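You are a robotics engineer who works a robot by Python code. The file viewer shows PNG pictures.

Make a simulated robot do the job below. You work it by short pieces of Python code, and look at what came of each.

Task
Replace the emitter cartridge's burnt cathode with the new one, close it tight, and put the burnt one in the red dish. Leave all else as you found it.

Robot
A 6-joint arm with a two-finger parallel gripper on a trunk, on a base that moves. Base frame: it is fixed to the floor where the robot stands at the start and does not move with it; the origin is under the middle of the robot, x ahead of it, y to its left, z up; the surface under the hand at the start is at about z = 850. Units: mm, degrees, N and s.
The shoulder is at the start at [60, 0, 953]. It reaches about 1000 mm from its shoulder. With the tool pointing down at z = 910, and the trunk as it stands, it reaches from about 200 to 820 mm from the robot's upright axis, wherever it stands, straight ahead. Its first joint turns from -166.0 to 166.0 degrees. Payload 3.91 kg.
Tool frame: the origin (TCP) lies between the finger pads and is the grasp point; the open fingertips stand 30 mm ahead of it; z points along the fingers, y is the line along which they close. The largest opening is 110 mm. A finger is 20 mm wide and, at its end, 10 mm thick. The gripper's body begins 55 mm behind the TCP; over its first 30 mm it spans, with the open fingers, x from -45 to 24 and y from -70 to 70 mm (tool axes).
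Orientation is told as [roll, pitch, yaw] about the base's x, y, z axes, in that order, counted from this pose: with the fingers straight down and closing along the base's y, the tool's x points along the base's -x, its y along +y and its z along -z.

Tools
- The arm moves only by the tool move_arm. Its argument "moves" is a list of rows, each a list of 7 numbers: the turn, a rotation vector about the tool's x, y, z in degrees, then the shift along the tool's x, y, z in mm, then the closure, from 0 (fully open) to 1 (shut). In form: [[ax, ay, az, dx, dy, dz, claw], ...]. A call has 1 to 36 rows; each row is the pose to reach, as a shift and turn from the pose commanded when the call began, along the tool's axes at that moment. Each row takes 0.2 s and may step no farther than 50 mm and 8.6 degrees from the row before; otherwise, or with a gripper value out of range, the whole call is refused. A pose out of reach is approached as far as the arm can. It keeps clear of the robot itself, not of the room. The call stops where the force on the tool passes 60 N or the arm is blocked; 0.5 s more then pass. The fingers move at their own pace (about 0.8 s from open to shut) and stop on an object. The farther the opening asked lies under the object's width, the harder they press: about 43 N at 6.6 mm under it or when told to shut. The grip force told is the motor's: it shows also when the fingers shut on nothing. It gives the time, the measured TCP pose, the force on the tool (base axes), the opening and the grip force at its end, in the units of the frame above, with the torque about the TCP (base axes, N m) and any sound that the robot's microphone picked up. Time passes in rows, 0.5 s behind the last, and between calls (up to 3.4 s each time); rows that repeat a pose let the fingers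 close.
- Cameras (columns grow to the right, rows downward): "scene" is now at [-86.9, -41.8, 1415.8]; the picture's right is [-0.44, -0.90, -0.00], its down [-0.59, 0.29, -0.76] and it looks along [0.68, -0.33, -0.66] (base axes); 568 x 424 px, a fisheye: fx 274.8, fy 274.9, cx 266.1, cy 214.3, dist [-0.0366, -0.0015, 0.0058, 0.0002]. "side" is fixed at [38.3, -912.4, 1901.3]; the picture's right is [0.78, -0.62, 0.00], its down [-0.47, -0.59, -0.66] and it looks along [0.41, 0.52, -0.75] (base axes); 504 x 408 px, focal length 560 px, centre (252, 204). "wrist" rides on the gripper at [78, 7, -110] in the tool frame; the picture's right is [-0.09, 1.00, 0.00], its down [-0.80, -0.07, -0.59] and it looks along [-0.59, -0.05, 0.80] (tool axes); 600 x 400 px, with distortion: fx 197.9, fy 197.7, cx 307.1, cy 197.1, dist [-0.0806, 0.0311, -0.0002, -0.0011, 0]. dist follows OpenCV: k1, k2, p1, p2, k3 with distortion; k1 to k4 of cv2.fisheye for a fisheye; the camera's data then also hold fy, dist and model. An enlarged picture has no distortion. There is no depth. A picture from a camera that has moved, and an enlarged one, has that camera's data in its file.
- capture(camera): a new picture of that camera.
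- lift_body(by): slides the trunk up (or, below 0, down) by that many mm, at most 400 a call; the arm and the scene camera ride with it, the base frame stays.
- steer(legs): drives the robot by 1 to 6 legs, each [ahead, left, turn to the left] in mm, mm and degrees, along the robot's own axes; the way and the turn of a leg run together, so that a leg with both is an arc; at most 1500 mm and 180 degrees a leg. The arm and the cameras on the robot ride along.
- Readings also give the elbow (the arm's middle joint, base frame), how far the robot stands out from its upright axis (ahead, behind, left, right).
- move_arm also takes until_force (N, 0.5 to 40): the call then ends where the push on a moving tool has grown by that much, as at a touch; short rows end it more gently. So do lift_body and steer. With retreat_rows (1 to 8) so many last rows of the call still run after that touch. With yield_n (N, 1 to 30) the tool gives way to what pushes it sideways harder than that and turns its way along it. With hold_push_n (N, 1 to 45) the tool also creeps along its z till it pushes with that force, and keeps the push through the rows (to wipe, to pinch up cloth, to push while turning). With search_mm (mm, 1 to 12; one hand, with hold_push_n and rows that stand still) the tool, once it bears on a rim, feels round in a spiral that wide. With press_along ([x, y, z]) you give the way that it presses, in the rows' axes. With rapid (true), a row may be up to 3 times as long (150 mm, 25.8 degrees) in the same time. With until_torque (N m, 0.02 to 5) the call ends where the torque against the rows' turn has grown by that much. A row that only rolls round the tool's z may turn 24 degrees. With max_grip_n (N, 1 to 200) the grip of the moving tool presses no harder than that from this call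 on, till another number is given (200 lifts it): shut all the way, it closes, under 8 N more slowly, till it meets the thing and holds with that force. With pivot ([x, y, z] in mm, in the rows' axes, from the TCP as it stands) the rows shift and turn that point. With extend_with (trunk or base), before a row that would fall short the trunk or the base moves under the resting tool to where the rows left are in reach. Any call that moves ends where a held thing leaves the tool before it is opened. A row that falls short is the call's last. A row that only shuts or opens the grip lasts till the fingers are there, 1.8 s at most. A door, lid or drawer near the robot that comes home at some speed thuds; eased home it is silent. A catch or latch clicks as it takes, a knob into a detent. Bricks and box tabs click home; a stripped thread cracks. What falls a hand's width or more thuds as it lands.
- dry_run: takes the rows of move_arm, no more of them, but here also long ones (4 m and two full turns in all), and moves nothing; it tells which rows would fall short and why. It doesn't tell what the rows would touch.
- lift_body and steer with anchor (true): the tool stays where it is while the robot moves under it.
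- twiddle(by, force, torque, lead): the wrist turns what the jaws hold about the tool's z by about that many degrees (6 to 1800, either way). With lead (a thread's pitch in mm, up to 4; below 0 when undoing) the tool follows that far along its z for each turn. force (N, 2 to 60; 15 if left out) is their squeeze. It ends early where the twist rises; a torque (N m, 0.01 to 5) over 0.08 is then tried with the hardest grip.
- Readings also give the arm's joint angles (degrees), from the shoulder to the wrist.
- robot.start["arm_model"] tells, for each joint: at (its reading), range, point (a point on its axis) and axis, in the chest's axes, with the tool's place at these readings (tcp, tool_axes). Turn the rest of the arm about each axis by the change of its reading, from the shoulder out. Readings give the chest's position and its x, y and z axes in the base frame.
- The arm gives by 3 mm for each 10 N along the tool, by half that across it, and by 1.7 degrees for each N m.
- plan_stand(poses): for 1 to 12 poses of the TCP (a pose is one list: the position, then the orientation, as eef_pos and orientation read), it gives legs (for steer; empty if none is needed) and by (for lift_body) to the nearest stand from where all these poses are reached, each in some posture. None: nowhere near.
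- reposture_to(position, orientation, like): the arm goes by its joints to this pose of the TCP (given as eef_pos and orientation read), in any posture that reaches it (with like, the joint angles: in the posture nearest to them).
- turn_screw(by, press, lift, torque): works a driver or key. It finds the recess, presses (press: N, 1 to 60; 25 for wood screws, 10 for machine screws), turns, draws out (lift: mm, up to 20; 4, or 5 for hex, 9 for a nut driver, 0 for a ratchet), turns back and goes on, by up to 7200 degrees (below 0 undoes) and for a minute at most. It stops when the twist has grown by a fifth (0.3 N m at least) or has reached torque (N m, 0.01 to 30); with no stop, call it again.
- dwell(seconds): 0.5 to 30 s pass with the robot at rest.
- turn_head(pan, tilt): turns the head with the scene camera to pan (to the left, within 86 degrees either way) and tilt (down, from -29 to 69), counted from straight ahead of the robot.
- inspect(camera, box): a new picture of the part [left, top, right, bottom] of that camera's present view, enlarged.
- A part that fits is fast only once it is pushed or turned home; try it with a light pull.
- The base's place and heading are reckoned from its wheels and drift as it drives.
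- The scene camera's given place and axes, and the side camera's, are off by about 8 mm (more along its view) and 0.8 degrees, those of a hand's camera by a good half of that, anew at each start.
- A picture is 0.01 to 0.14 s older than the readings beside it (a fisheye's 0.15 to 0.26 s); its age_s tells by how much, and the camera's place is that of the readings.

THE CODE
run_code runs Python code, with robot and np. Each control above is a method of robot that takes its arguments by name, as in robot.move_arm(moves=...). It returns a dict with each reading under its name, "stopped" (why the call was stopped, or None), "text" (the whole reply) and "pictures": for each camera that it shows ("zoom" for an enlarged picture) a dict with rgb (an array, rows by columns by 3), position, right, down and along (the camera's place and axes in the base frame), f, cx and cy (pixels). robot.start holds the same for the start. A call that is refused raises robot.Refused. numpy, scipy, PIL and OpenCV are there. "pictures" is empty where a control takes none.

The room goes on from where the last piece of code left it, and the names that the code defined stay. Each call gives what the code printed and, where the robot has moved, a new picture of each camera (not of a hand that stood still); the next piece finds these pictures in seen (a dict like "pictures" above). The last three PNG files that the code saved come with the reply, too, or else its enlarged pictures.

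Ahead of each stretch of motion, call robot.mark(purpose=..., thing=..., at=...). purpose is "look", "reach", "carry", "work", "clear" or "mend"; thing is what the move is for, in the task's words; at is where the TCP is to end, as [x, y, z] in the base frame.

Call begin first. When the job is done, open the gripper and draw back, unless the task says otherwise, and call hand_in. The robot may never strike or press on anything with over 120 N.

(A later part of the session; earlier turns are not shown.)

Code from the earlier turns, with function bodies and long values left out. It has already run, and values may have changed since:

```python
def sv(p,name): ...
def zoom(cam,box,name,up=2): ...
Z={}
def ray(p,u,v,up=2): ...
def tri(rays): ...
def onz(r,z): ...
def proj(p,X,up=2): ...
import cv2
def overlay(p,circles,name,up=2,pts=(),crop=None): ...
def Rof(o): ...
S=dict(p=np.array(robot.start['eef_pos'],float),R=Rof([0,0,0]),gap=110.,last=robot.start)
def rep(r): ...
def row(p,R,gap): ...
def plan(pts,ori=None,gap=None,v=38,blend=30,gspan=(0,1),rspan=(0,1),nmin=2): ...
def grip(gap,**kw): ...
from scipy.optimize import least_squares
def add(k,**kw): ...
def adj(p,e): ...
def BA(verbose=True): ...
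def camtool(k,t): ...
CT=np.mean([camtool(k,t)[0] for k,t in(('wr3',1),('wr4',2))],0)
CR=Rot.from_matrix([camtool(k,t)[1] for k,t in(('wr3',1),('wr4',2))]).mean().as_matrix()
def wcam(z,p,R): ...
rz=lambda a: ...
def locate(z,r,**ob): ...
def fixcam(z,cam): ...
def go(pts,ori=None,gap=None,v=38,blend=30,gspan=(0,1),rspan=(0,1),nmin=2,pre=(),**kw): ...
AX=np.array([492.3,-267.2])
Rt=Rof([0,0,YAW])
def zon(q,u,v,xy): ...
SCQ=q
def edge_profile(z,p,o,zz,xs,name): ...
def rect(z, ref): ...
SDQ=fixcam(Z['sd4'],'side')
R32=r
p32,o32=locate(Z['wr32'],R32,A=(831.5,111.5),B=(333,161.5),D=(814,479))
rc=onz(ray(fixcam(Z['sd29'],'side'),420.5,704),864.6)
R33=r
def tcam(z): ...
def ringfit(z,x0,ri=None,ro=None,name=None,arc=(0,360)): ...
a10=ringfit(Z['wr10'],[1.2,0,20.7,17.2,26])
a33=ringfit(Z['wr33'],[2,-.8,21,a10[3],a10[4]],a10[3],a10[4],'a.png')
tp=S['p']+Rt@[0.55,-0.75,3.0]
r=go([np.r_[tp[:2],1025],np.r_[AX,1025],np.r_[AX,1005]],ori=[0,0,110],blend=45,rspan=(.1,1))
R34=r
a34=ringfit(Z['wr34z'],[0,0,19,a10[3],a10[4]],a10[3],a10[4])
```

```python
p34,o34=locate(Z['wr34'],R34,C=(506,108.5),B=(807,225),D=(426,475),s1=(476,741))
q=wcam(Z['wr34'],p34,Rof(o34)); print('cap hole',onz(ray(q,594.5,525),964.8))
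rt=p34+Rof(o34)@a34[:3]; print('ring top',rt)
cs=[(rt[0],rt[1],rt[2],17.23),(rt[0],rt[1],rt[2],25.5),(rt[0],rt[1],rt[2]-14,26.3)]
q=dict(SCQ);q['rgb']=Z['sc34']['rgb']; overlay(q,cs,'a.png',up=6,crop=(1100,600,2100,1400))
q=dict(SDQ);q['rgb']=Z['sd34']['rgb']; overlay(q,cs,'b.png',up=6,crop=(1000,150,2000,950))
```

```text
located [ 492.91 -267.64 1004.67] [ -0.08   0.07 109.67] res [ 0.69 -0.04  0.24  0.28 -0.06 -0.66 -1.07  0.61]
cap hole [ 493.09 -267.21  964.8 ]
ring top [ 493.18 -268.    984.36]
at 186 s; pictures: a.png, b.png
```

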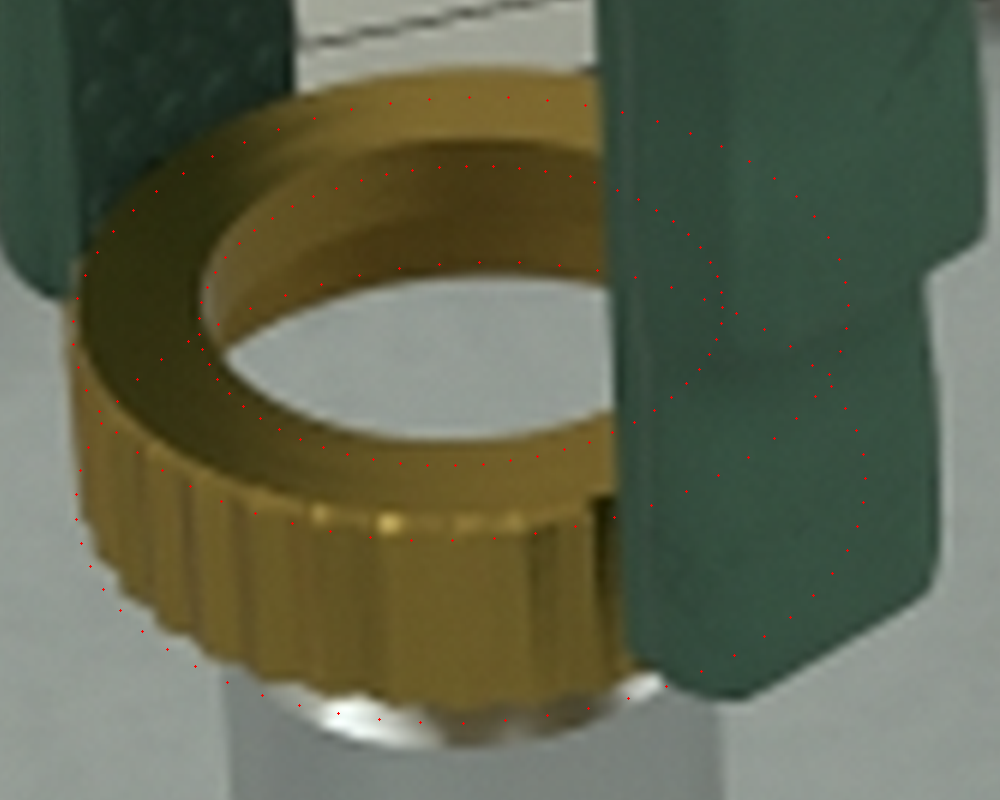

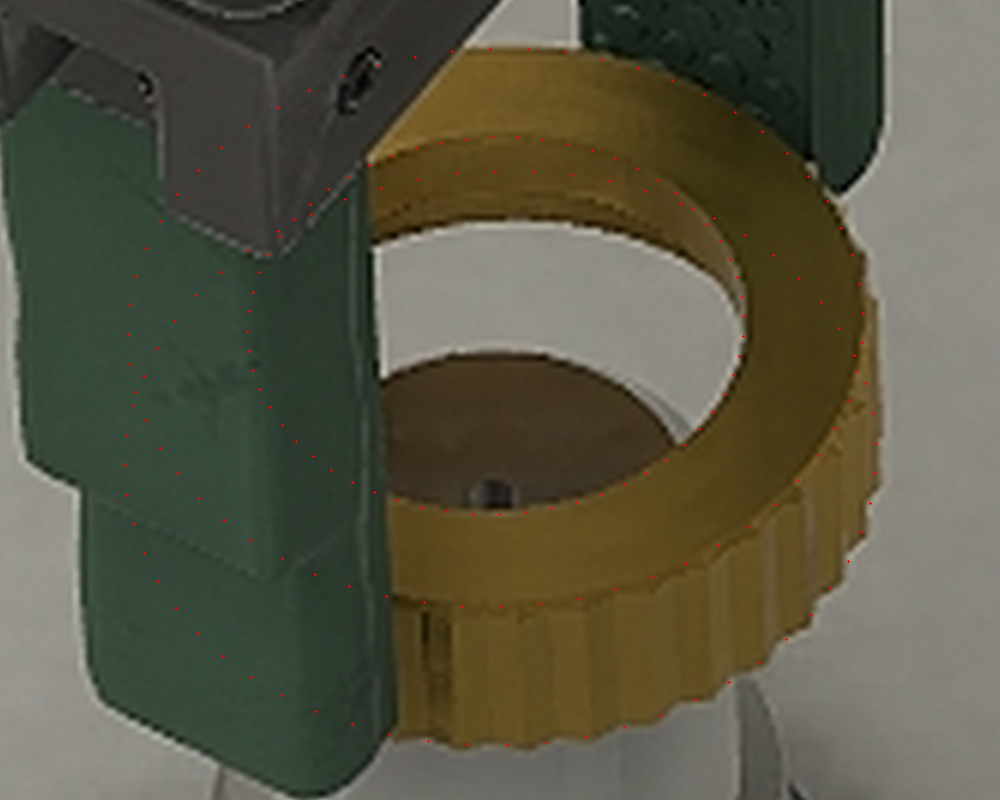

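```python
Z['sc35']=zoom('scene',[210,165,290,245],'c.png')
Z['wr35']=zoom('wrist',[215,50,395,230],'b.png')
q=dict(SCQ);q['rgb']=Z['sc35']['rgb']; overlay(q,cs,'a.png',up=6,crop=(1100,600,2100,1400))
print(robot.dry_run(moves=[[0,0,a,0,0,0,1] for a in range(20,301,20)])['text'])
```

```text
every row is in reach
at 186 s; pictures: scene, wrist, side, c.png, b.png, a.png
```

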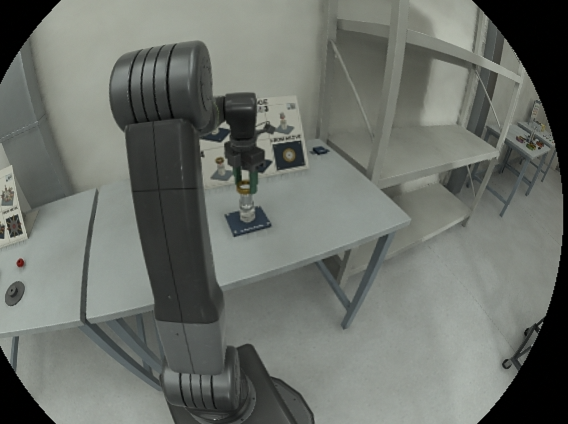

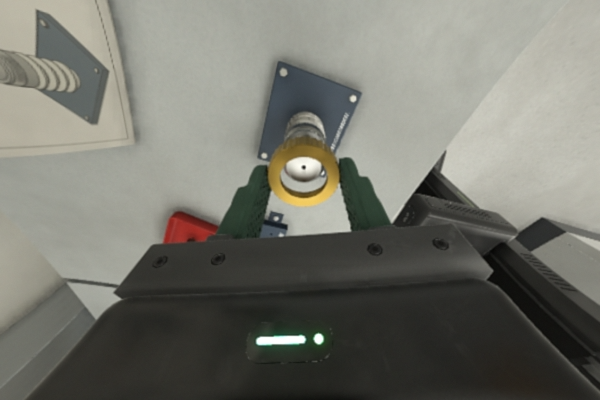

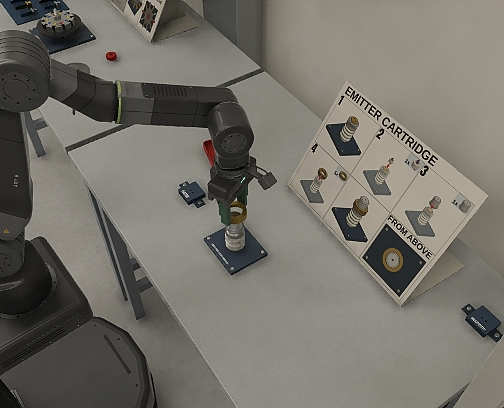

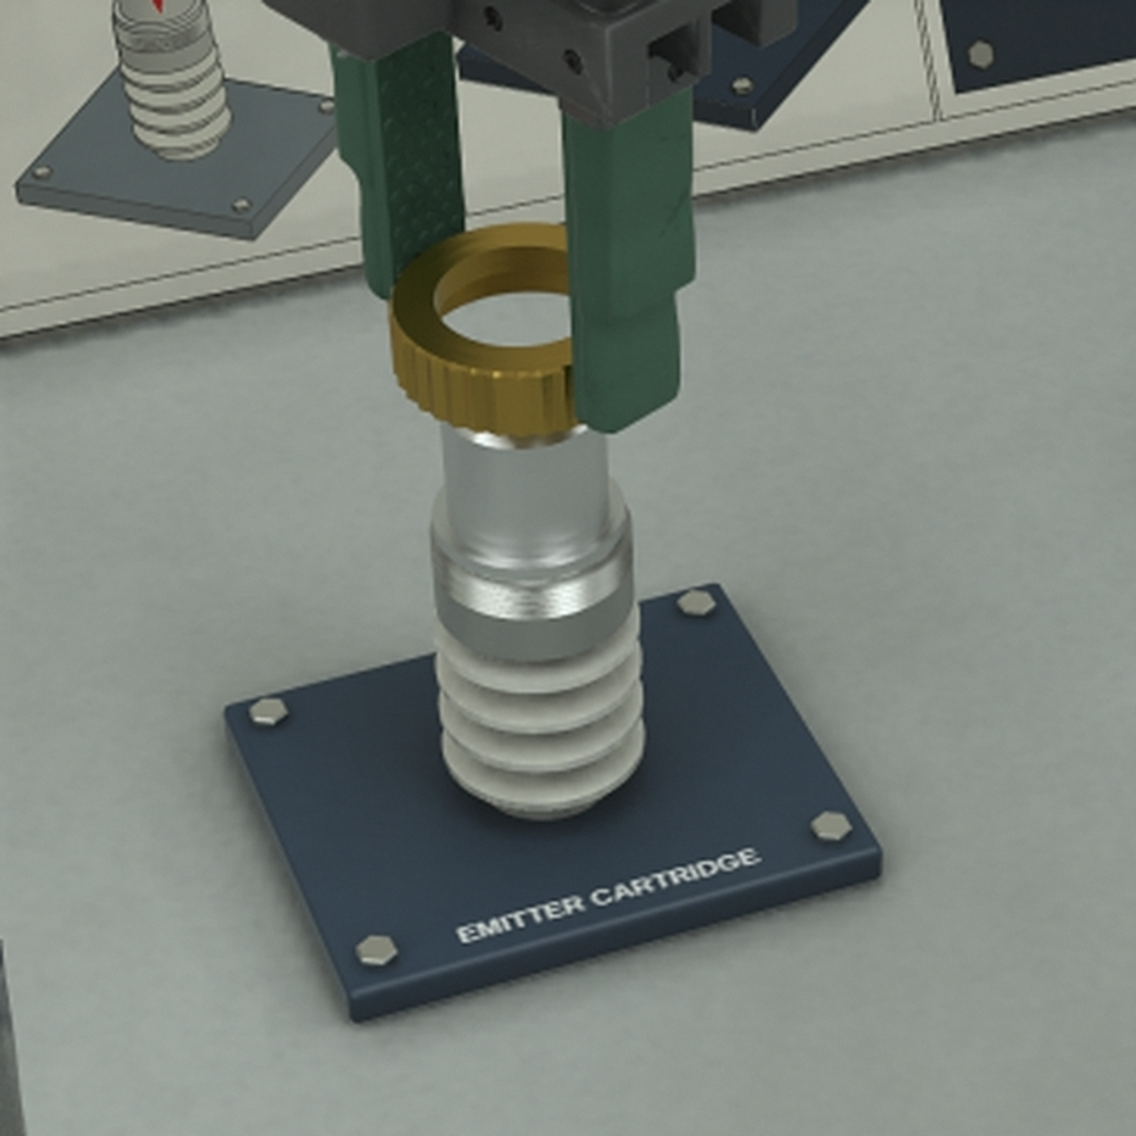

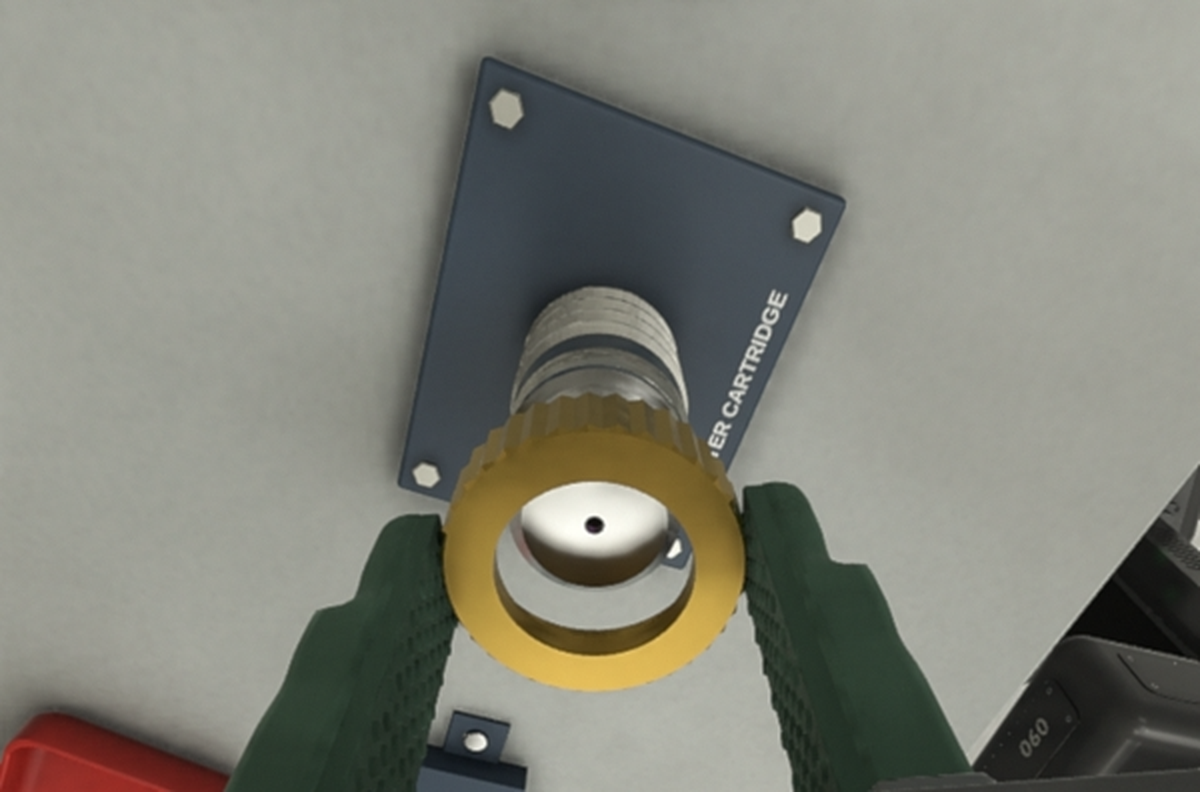

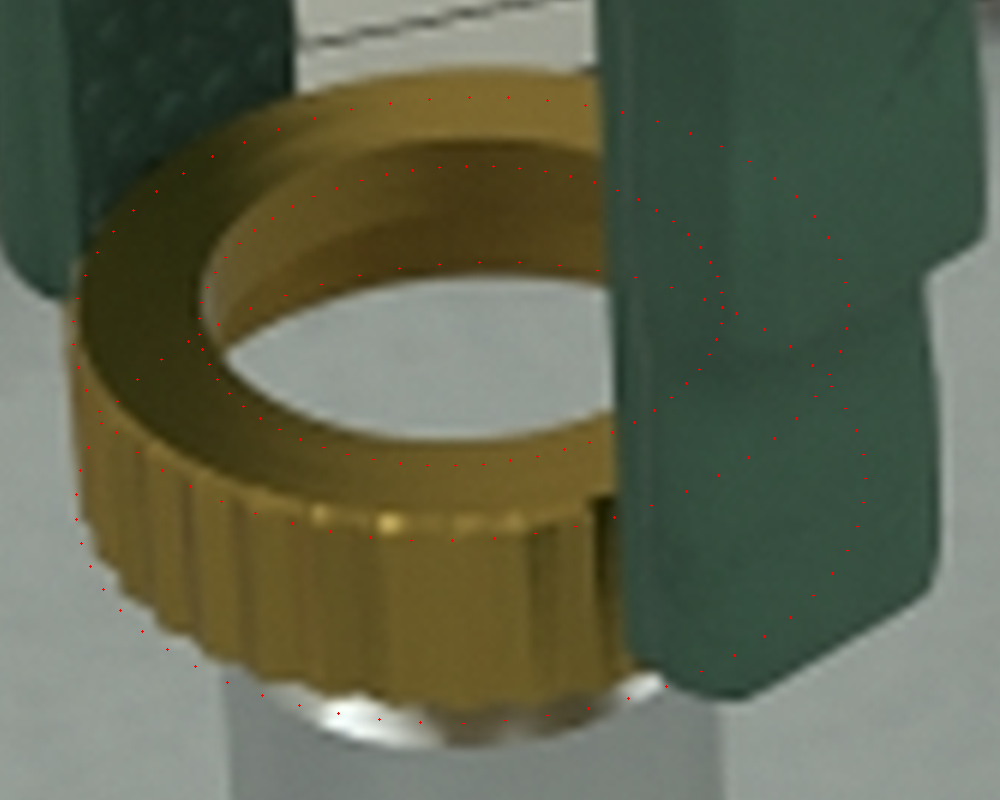

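```python
S['p']=p34.copy(); xy=p34[:2]+[-0.6,0.6]
zs=[1003,1000.5,998,995.5,993,990.5,988,985.5,983,980,977,974,971.5,969.5,968,966.5,965,963.5,962,960.5,959]
r=robot.move_arm(moves=[row(np.r_[xy,z],S['R'],0) for z in zs],until_force=5); S['p']=np.r_[xy,r['eef_pos'][2]+1]; rep(r); R36=r
Z['wr36']=zoom('wrist',[215,50,395,230],'a.png')
Z['sc36']=zoom('scene',[210,165,290,245],'c.png')
Z['sd36']=zoom('side',[195,195,275,275],'b.png')
```

```text
t 190.6 pos [492.9, -267.2, 963.1] ori [-0.1, 0.1, 109.7] F [0.2, 0.7, 0.0] M [0.06, 0.07, -0.01] gap 51.8 gf 26.2 stop stopped in row 21: the force on the tool changed by as much as was asked; the commanded pose now lies on the row's line, as far along as the tool got | cmd [ 492.31 -267.04  964.1 ]
    ["joints allow a turn about the tool's z of: [300.0, -30.0]", "stopped in row 21: the force on the tool changed by as much as was asked; the commanded pose now lies on the row's line, as far along as the tool got"]
at 191 s; pictures: scene, wrist, side, a.png, c.png, b.png
```

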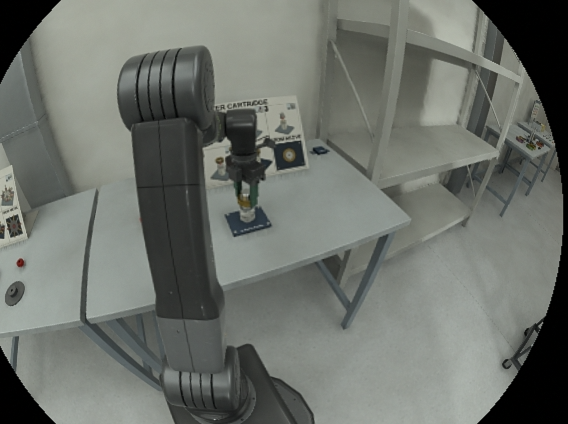

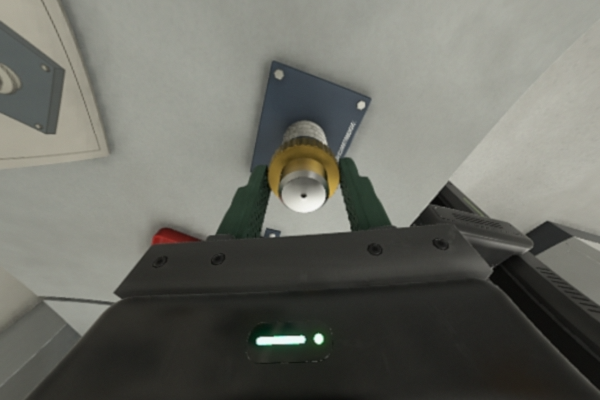

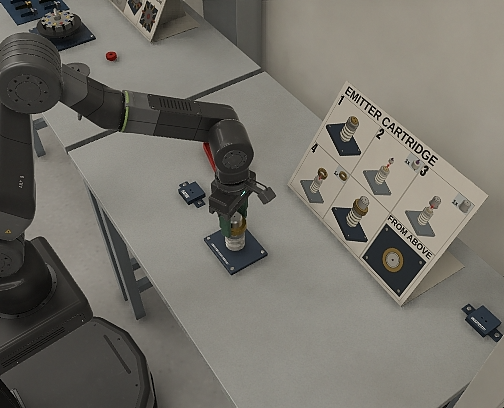

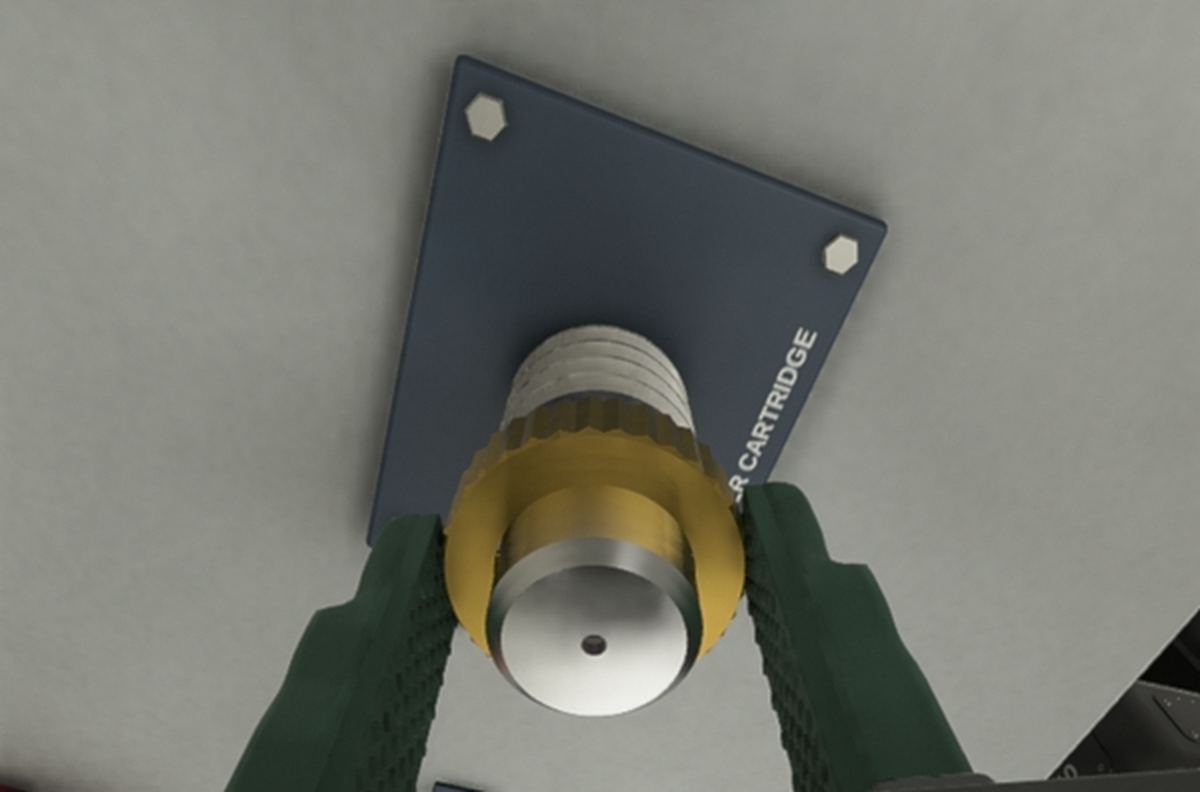

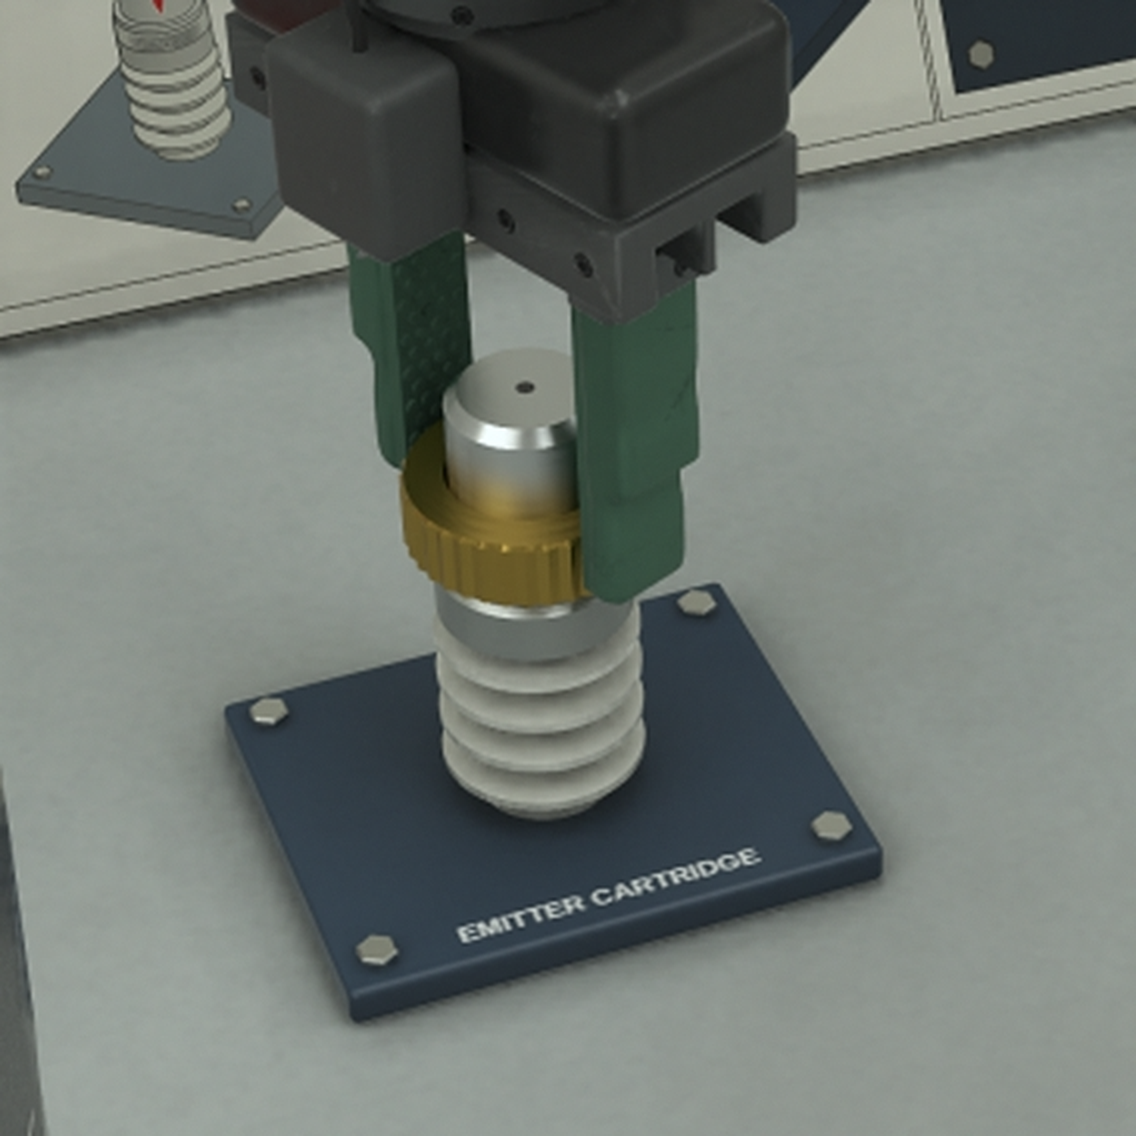

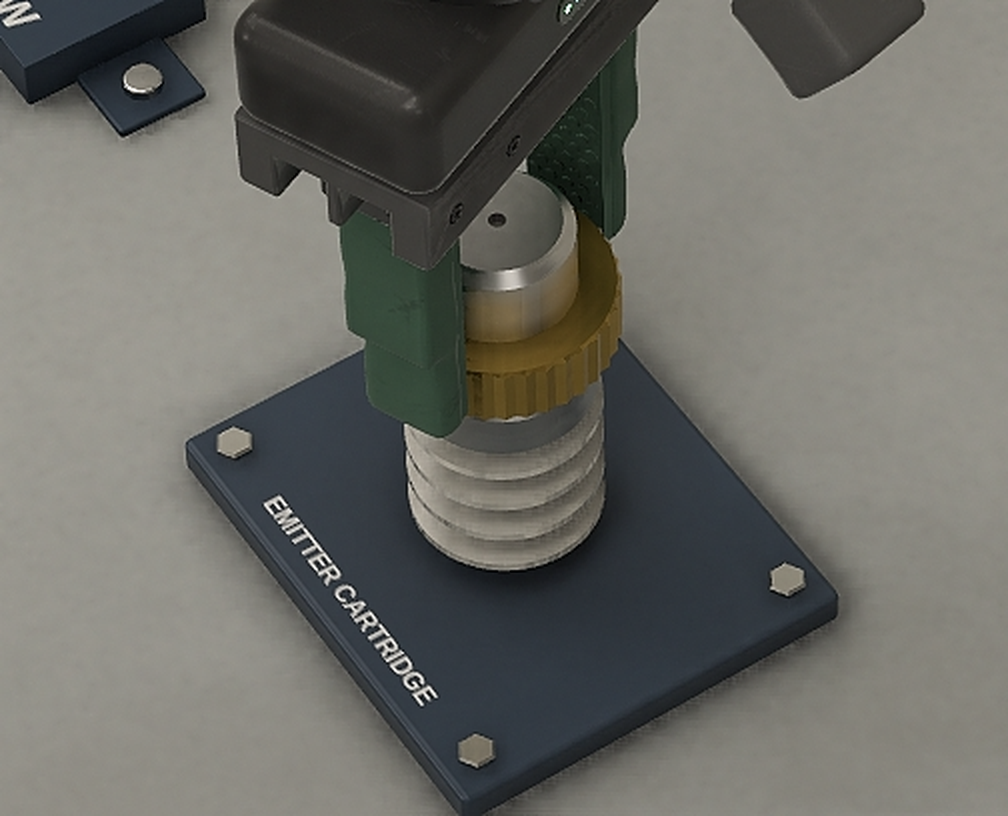

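```python
p36,o36=locate(Z['wr36'],R36,C=(486,117),B=(841,255))
robot.mark(purpose='work',thing="the cartridge's ring nut (screw it tight)",at=[492.3,-267.2,958])
def angles(total,step=22):
    for n in range(2,37):
        w=np.minimum(1,np.minimum(np.arange(1,n+1),np.arange(n,0,-1))/2.); 
        if abs(total)/w.sum()<=step: break
    return np.cumsum(w)/w.sum()*total
rows=[[0,0,0,0,0,1.5,1]]+[[0,0,float(a),0,0,1.5+1.5*a/360,1] for a in angles(290,16)]
r=robot.move_arm(moves=rows,until_torque=0.25); rep(r); R37=r
Z['wr37']=zoom('wrist',[215,50,395,230],'a.png')
Z['sc37']=zoom('scene',[210,165,290,245],'c.png')
Z['sd37']=zoom('side',[195,195,275,275],'b.png')
```

```text
located [ 492.21 -267.02  963.81] [ -0.09   0.1  109.73] res [-0.32  0.37  0.45 -0.3 ]
t 195.1 pos [493.1, -267.0, 961.3] ori [-0.1, 0.1, 179.9] F [1.1, 0.7, 4.0] M [0.17, 0.13, 0.03] gap 51.8 gf 26.0 stop None | cmd [ 492.31 -267.04  964.1 ]
    ["joints allow a turn about the tool's z of: [10.0, -320.0]"]
at 195 s; pictures: scene, wrist, side, a.png, c.png, b.png
```

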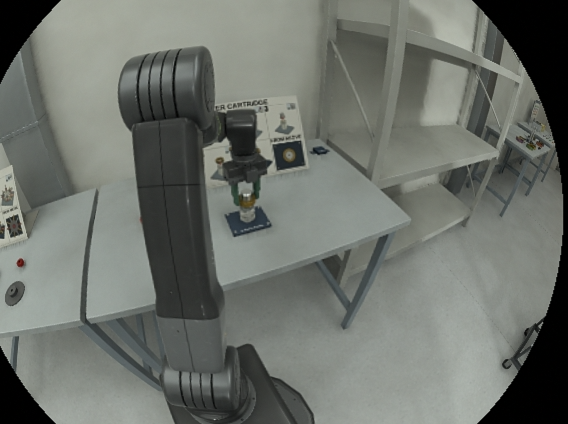

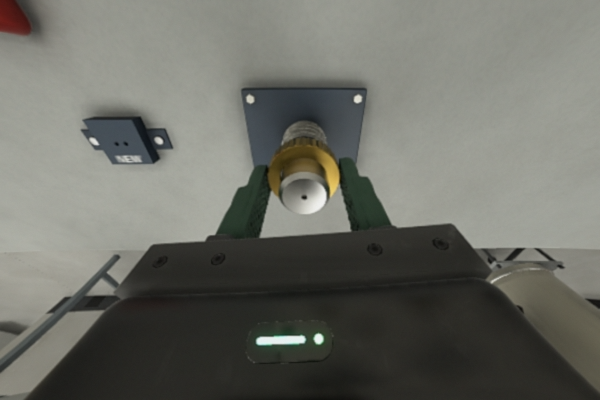

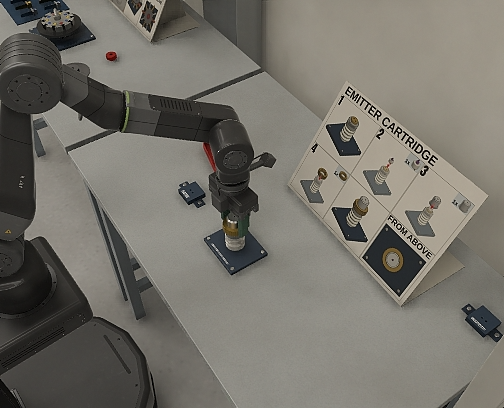

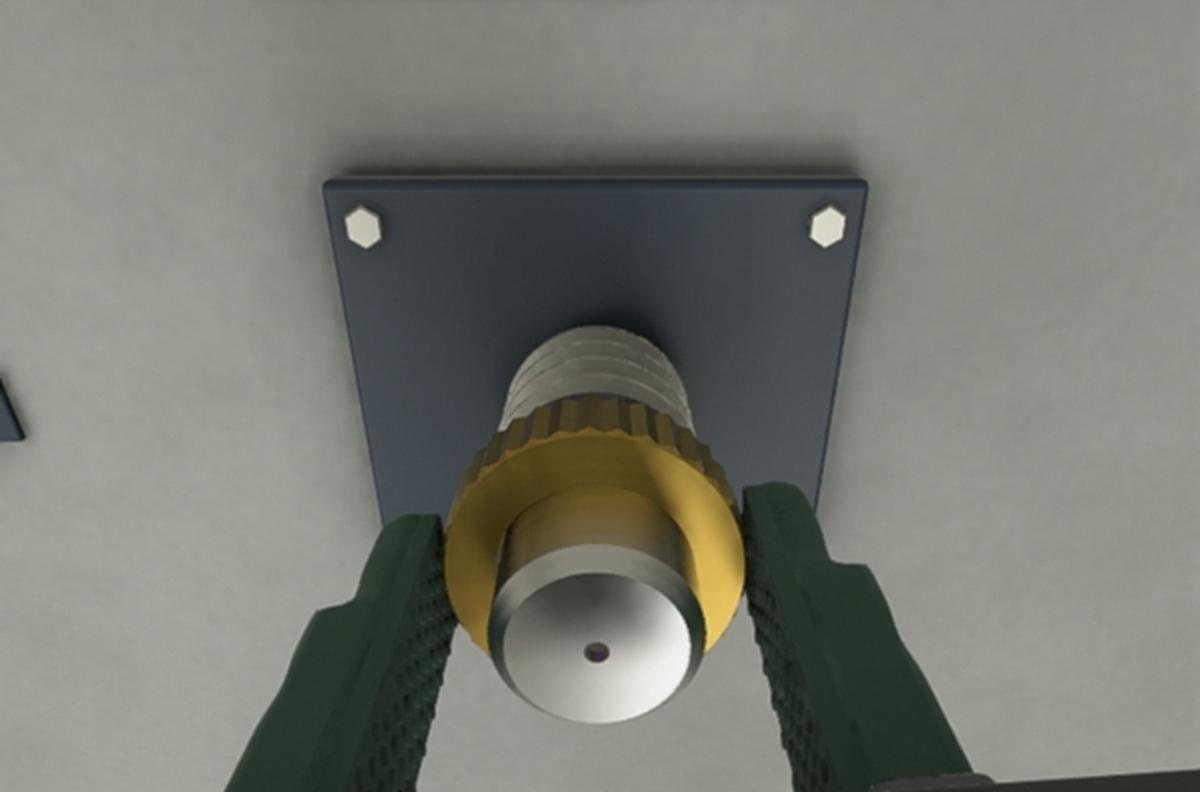

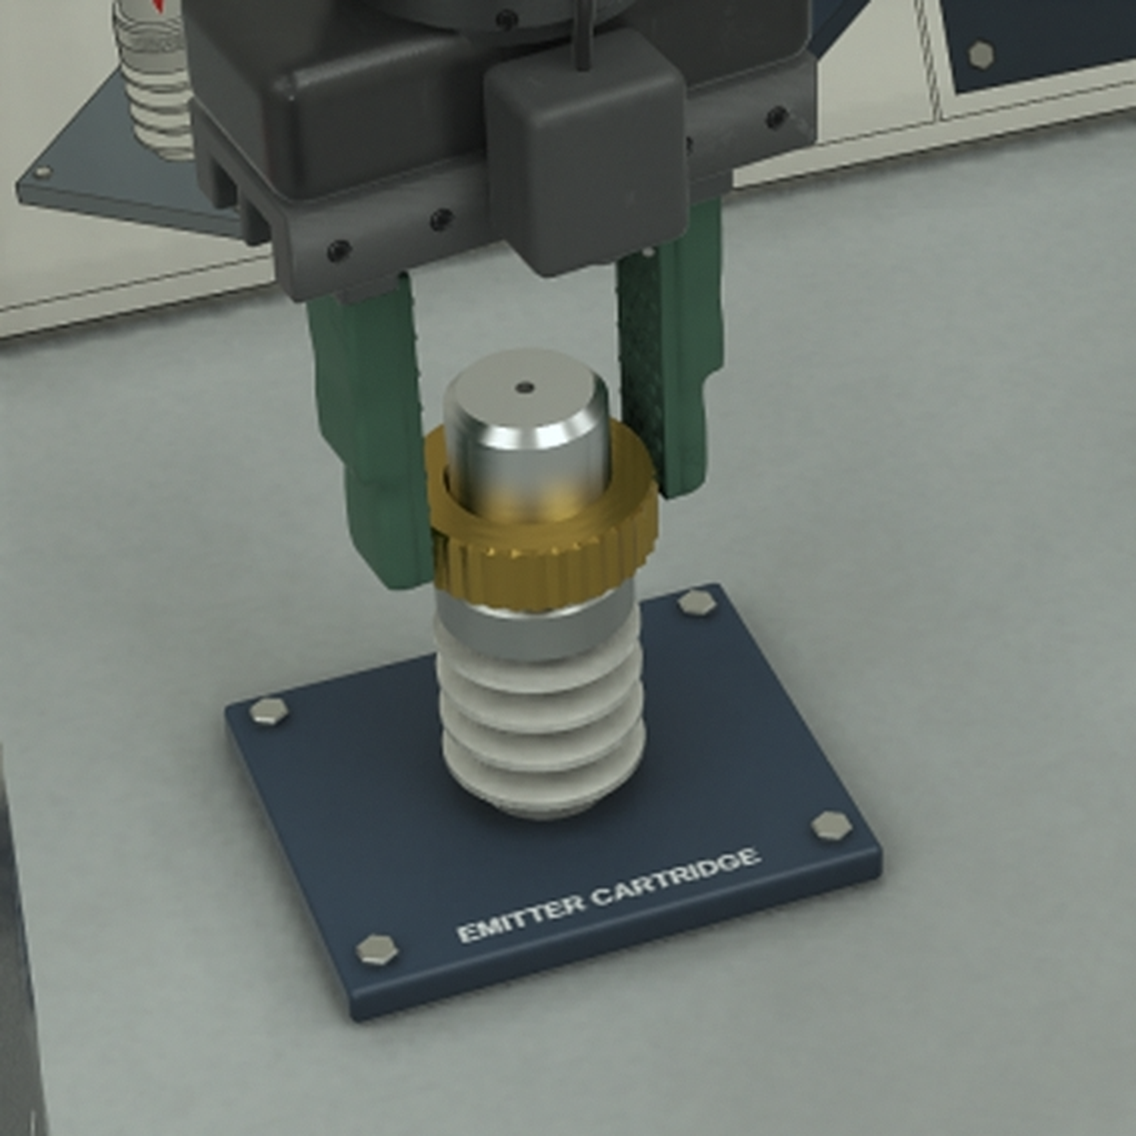

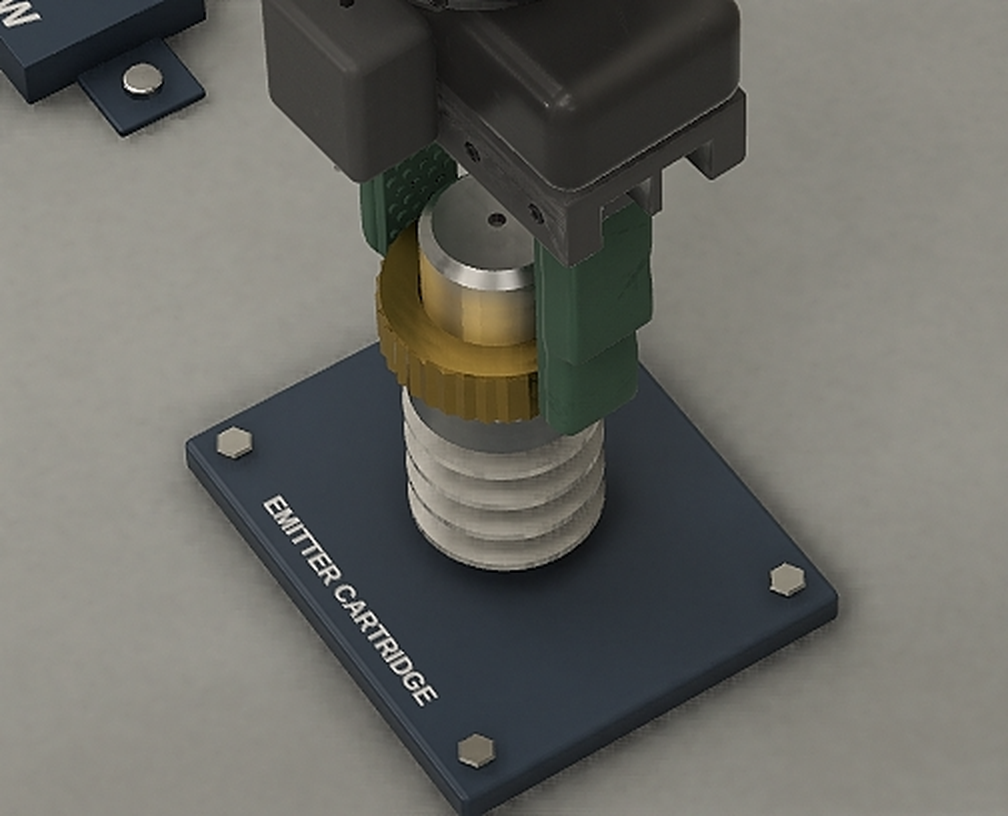

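```python
def regrip(back):
    c=1-66/110
    rows=[[0,0,0,0,0,0,c]]+[[0,0,float(a),0,0,0,c] for a in angles(-back,23.5)]
    rows.append(rows[-1][:6]+[1])
    r=robot.move_arm(moves=rows,max_grip_n=30); rep(r); return r
def stroke(turn,step,tq):
    r=robot.move_arm(moves=[[0,0,float(a),0,0,1.5*a/360,1] for a in angles(turn,step)],until_torque=tq); rep(r); return r
for i in range(2):
    r=regrip(300)
    if r['stopped'] or not 50<r['finger_gap']<54: break
    r=stroke(300,20,0.2)
    if r['stopped']: break
R38=r
Z['wr38']=zoom('wrist',[215,50,395,230],'a.png')
Z['sc38']=zoom('scene',[210,165,290,245],'c.png')
```

```text
t 200.6 pos [492.1, -267.3, 959.1] ori [0.2, 0.3, 120.0] F [1.8, -0.9, -0.2] M [-0.05, -0.01, -0.02] gap 52.9 gf 25.6 stop None | cmd [ 492.31 -267.04  964.1 ]
    ["joints allow a turn about the tool's z of: [310.0, -20.0]"]
t 204.2 pos [494.1, -267.1, 958.0] ori [0.1, 0.2, 179.8] F [3.0, 0.0, -0.1] M [-0.03, 0.0, 0.03] gap 52.9 gf 25.9 stop None | cmd [ 492.31 -267.04  964.1 ]
    ["joints allow a turn about the tool's z of: [10.0, -320.0]"]
t 209.1 pos [493.6, -267.2, 957.9] ori [0.1, 0.1, 119.7] F [2.1, 0.8, -0.1] M [-0.09, -0.06, -0.02] gap 52.9 gf 29.1 stop None | cmd [ 492.31 -267.04  964.1 ]
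    ["joints allow a turn about the tool's z of: [310.0, -20.0]"]
t 212.9 pos [492.9, -268.2, 956.8] ori [0.0, -0.1, 179.7] F [-0.5, 1.6, 0.1] M [-0.04, -0.05, 0.03] gap 52.2 gf 28.4 stop None | cmd [ 492.31 -267.04  964.1 ]
    ["joints allow a turn about the tool's z of: [10.0, -320.0]"]
at 213 s; pictures: scene, wrist, side, a.png, c.png
```

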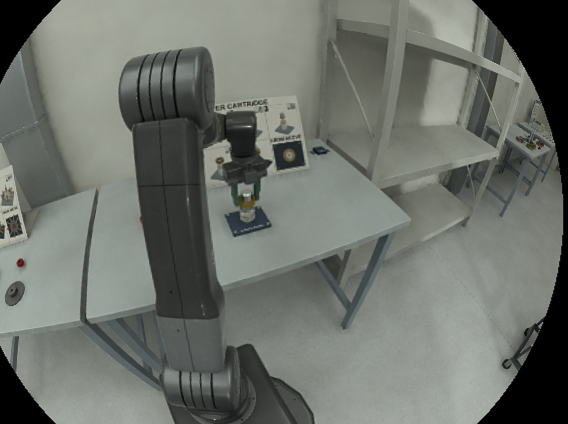

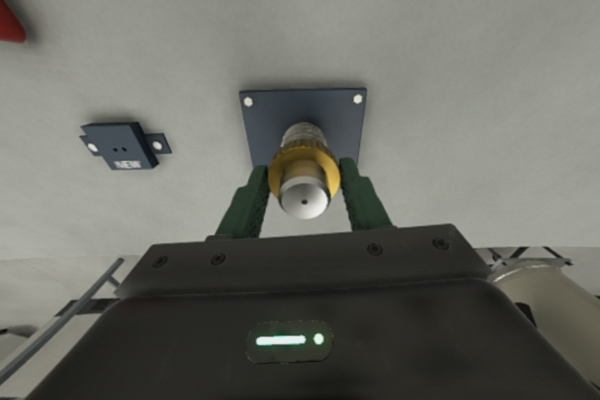

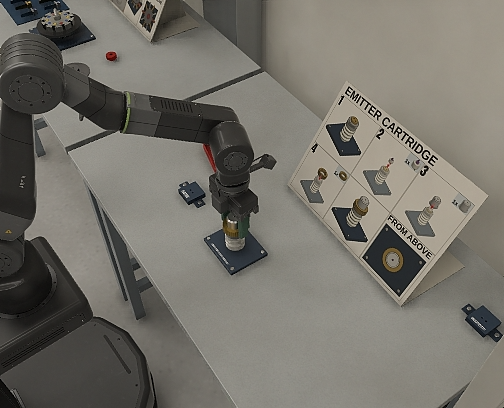

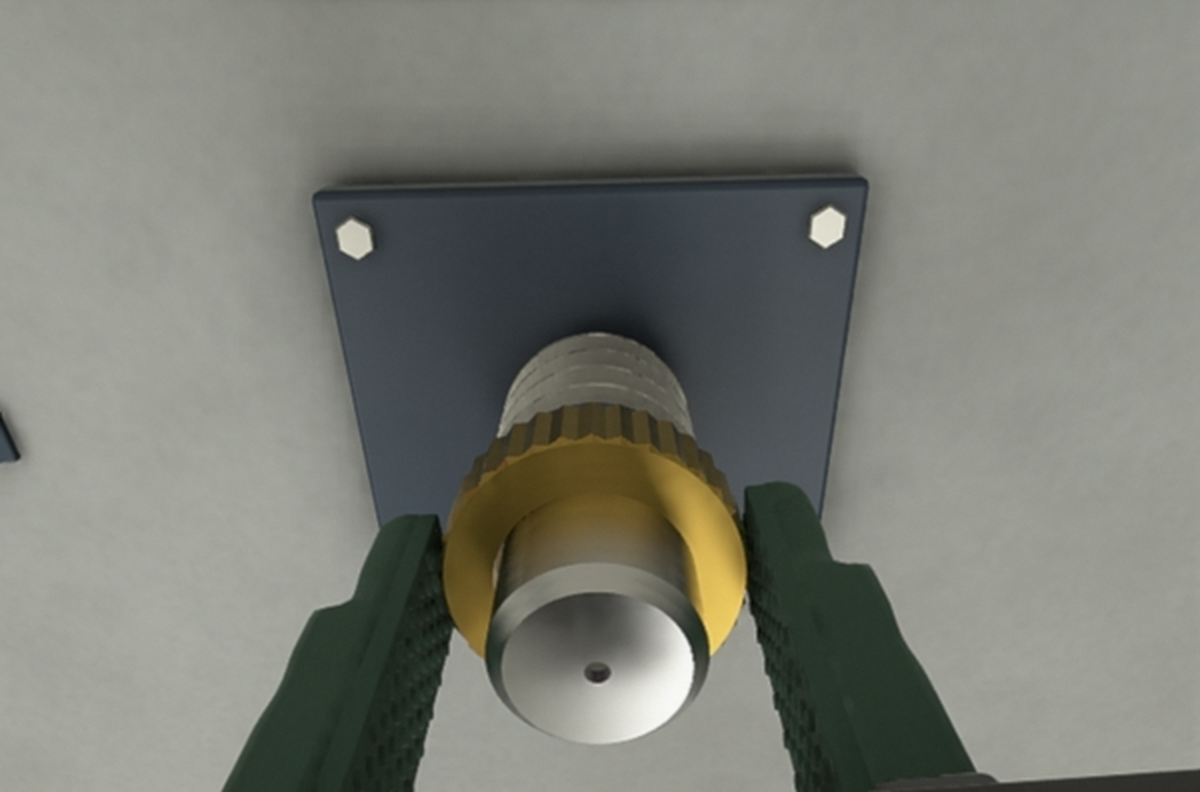

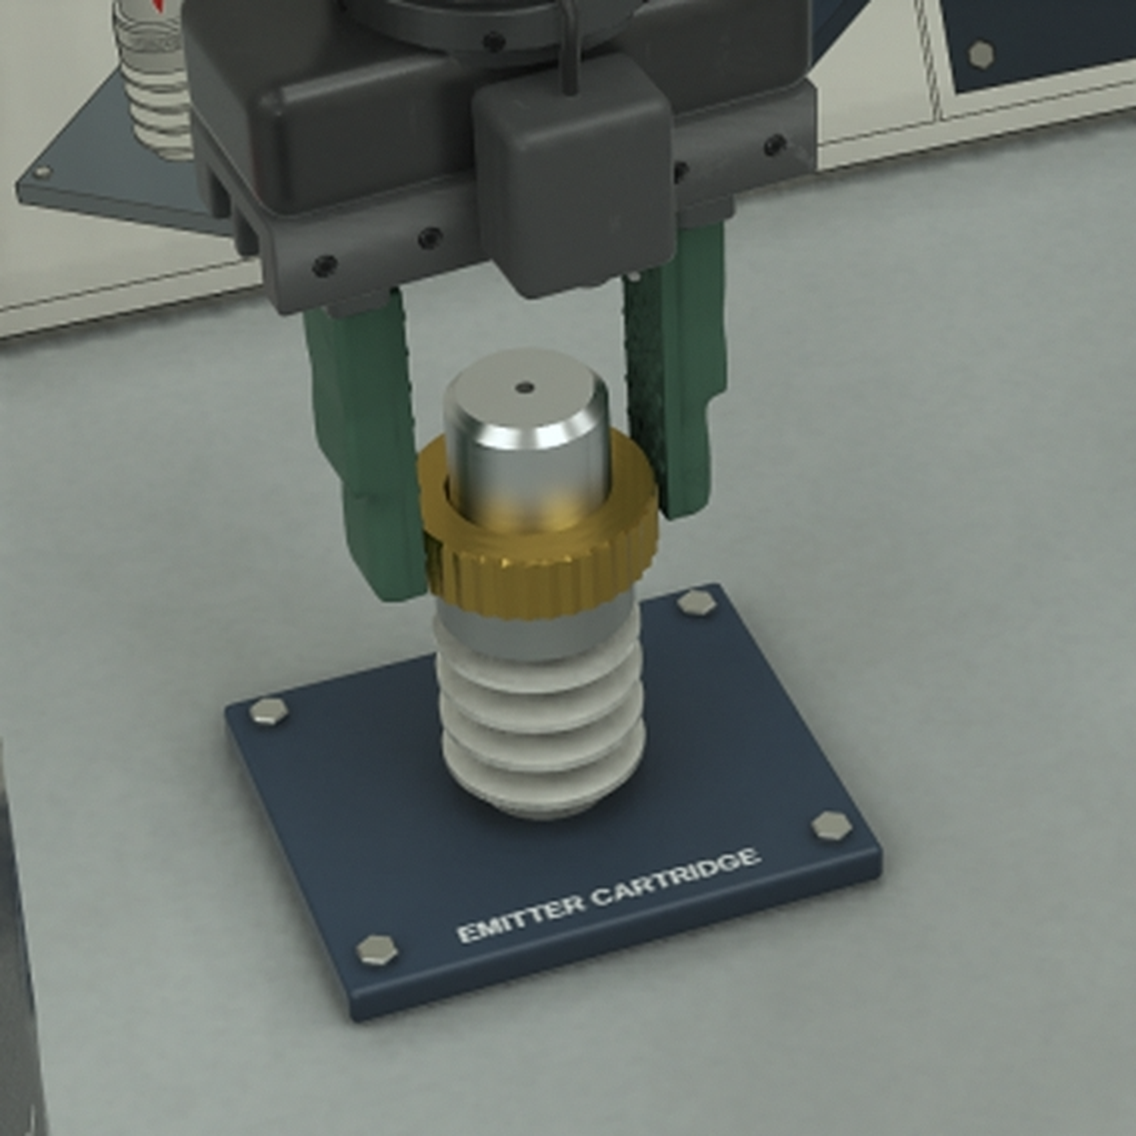

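```python
r=regrip(305)
assert not r['stopped']
A=np.cumsum([8,16,18,18,18,16,14,12,10,8]+[6.4]*26)
r=robot.move_arm(moves=[[0,0,float(a),0,0,1.5*a/360,1] for a in A],until_torque=0.15); rep(r); R39=r
Z['wr39']=zoom('wrist',[215,50,395,230],'a.png')
Z['sc39']=zoom('scene',[210,165,290,245],'c.png')
Z['sd39']=zoom('side',[195,195,275,275],'b.png')
```

```text
t 217.6 pos [492.5, -268.0, 957.1] ori [0.1, 0.0, 125.1] F [0.1, 1.1, -0.5] M [-0.03, -0.04, 0.01] gap 52.2 gf 28.8 stop None | cmd [ 492.31 -267.04  964.1 ]
    ["joints allow a turn about the tool's z of: [320.0, -20.0]"]
t 221.5 pos [492.8, -268.4, 956.4] ori [0.0, 0.1, -50.1] F [0.2, 1.8, 0.0] M [-0.01, -0.03, -0.18] gap 52.2 gf 28.8 stop stopped in row 17: the torque grew by the amount asked; the commanded pose is now the measured one | cmd [ 492.31 -267.04  964.1 ]
    ["joints allow a turn about the tool's z of: [140.0, -190.0]", 'stopped in row 17: the torque grew by the amount asked; the commanded pose is now the measured one']
at 221 s; pictures: scene, wrist, side, a.png, c.png, b.png
```

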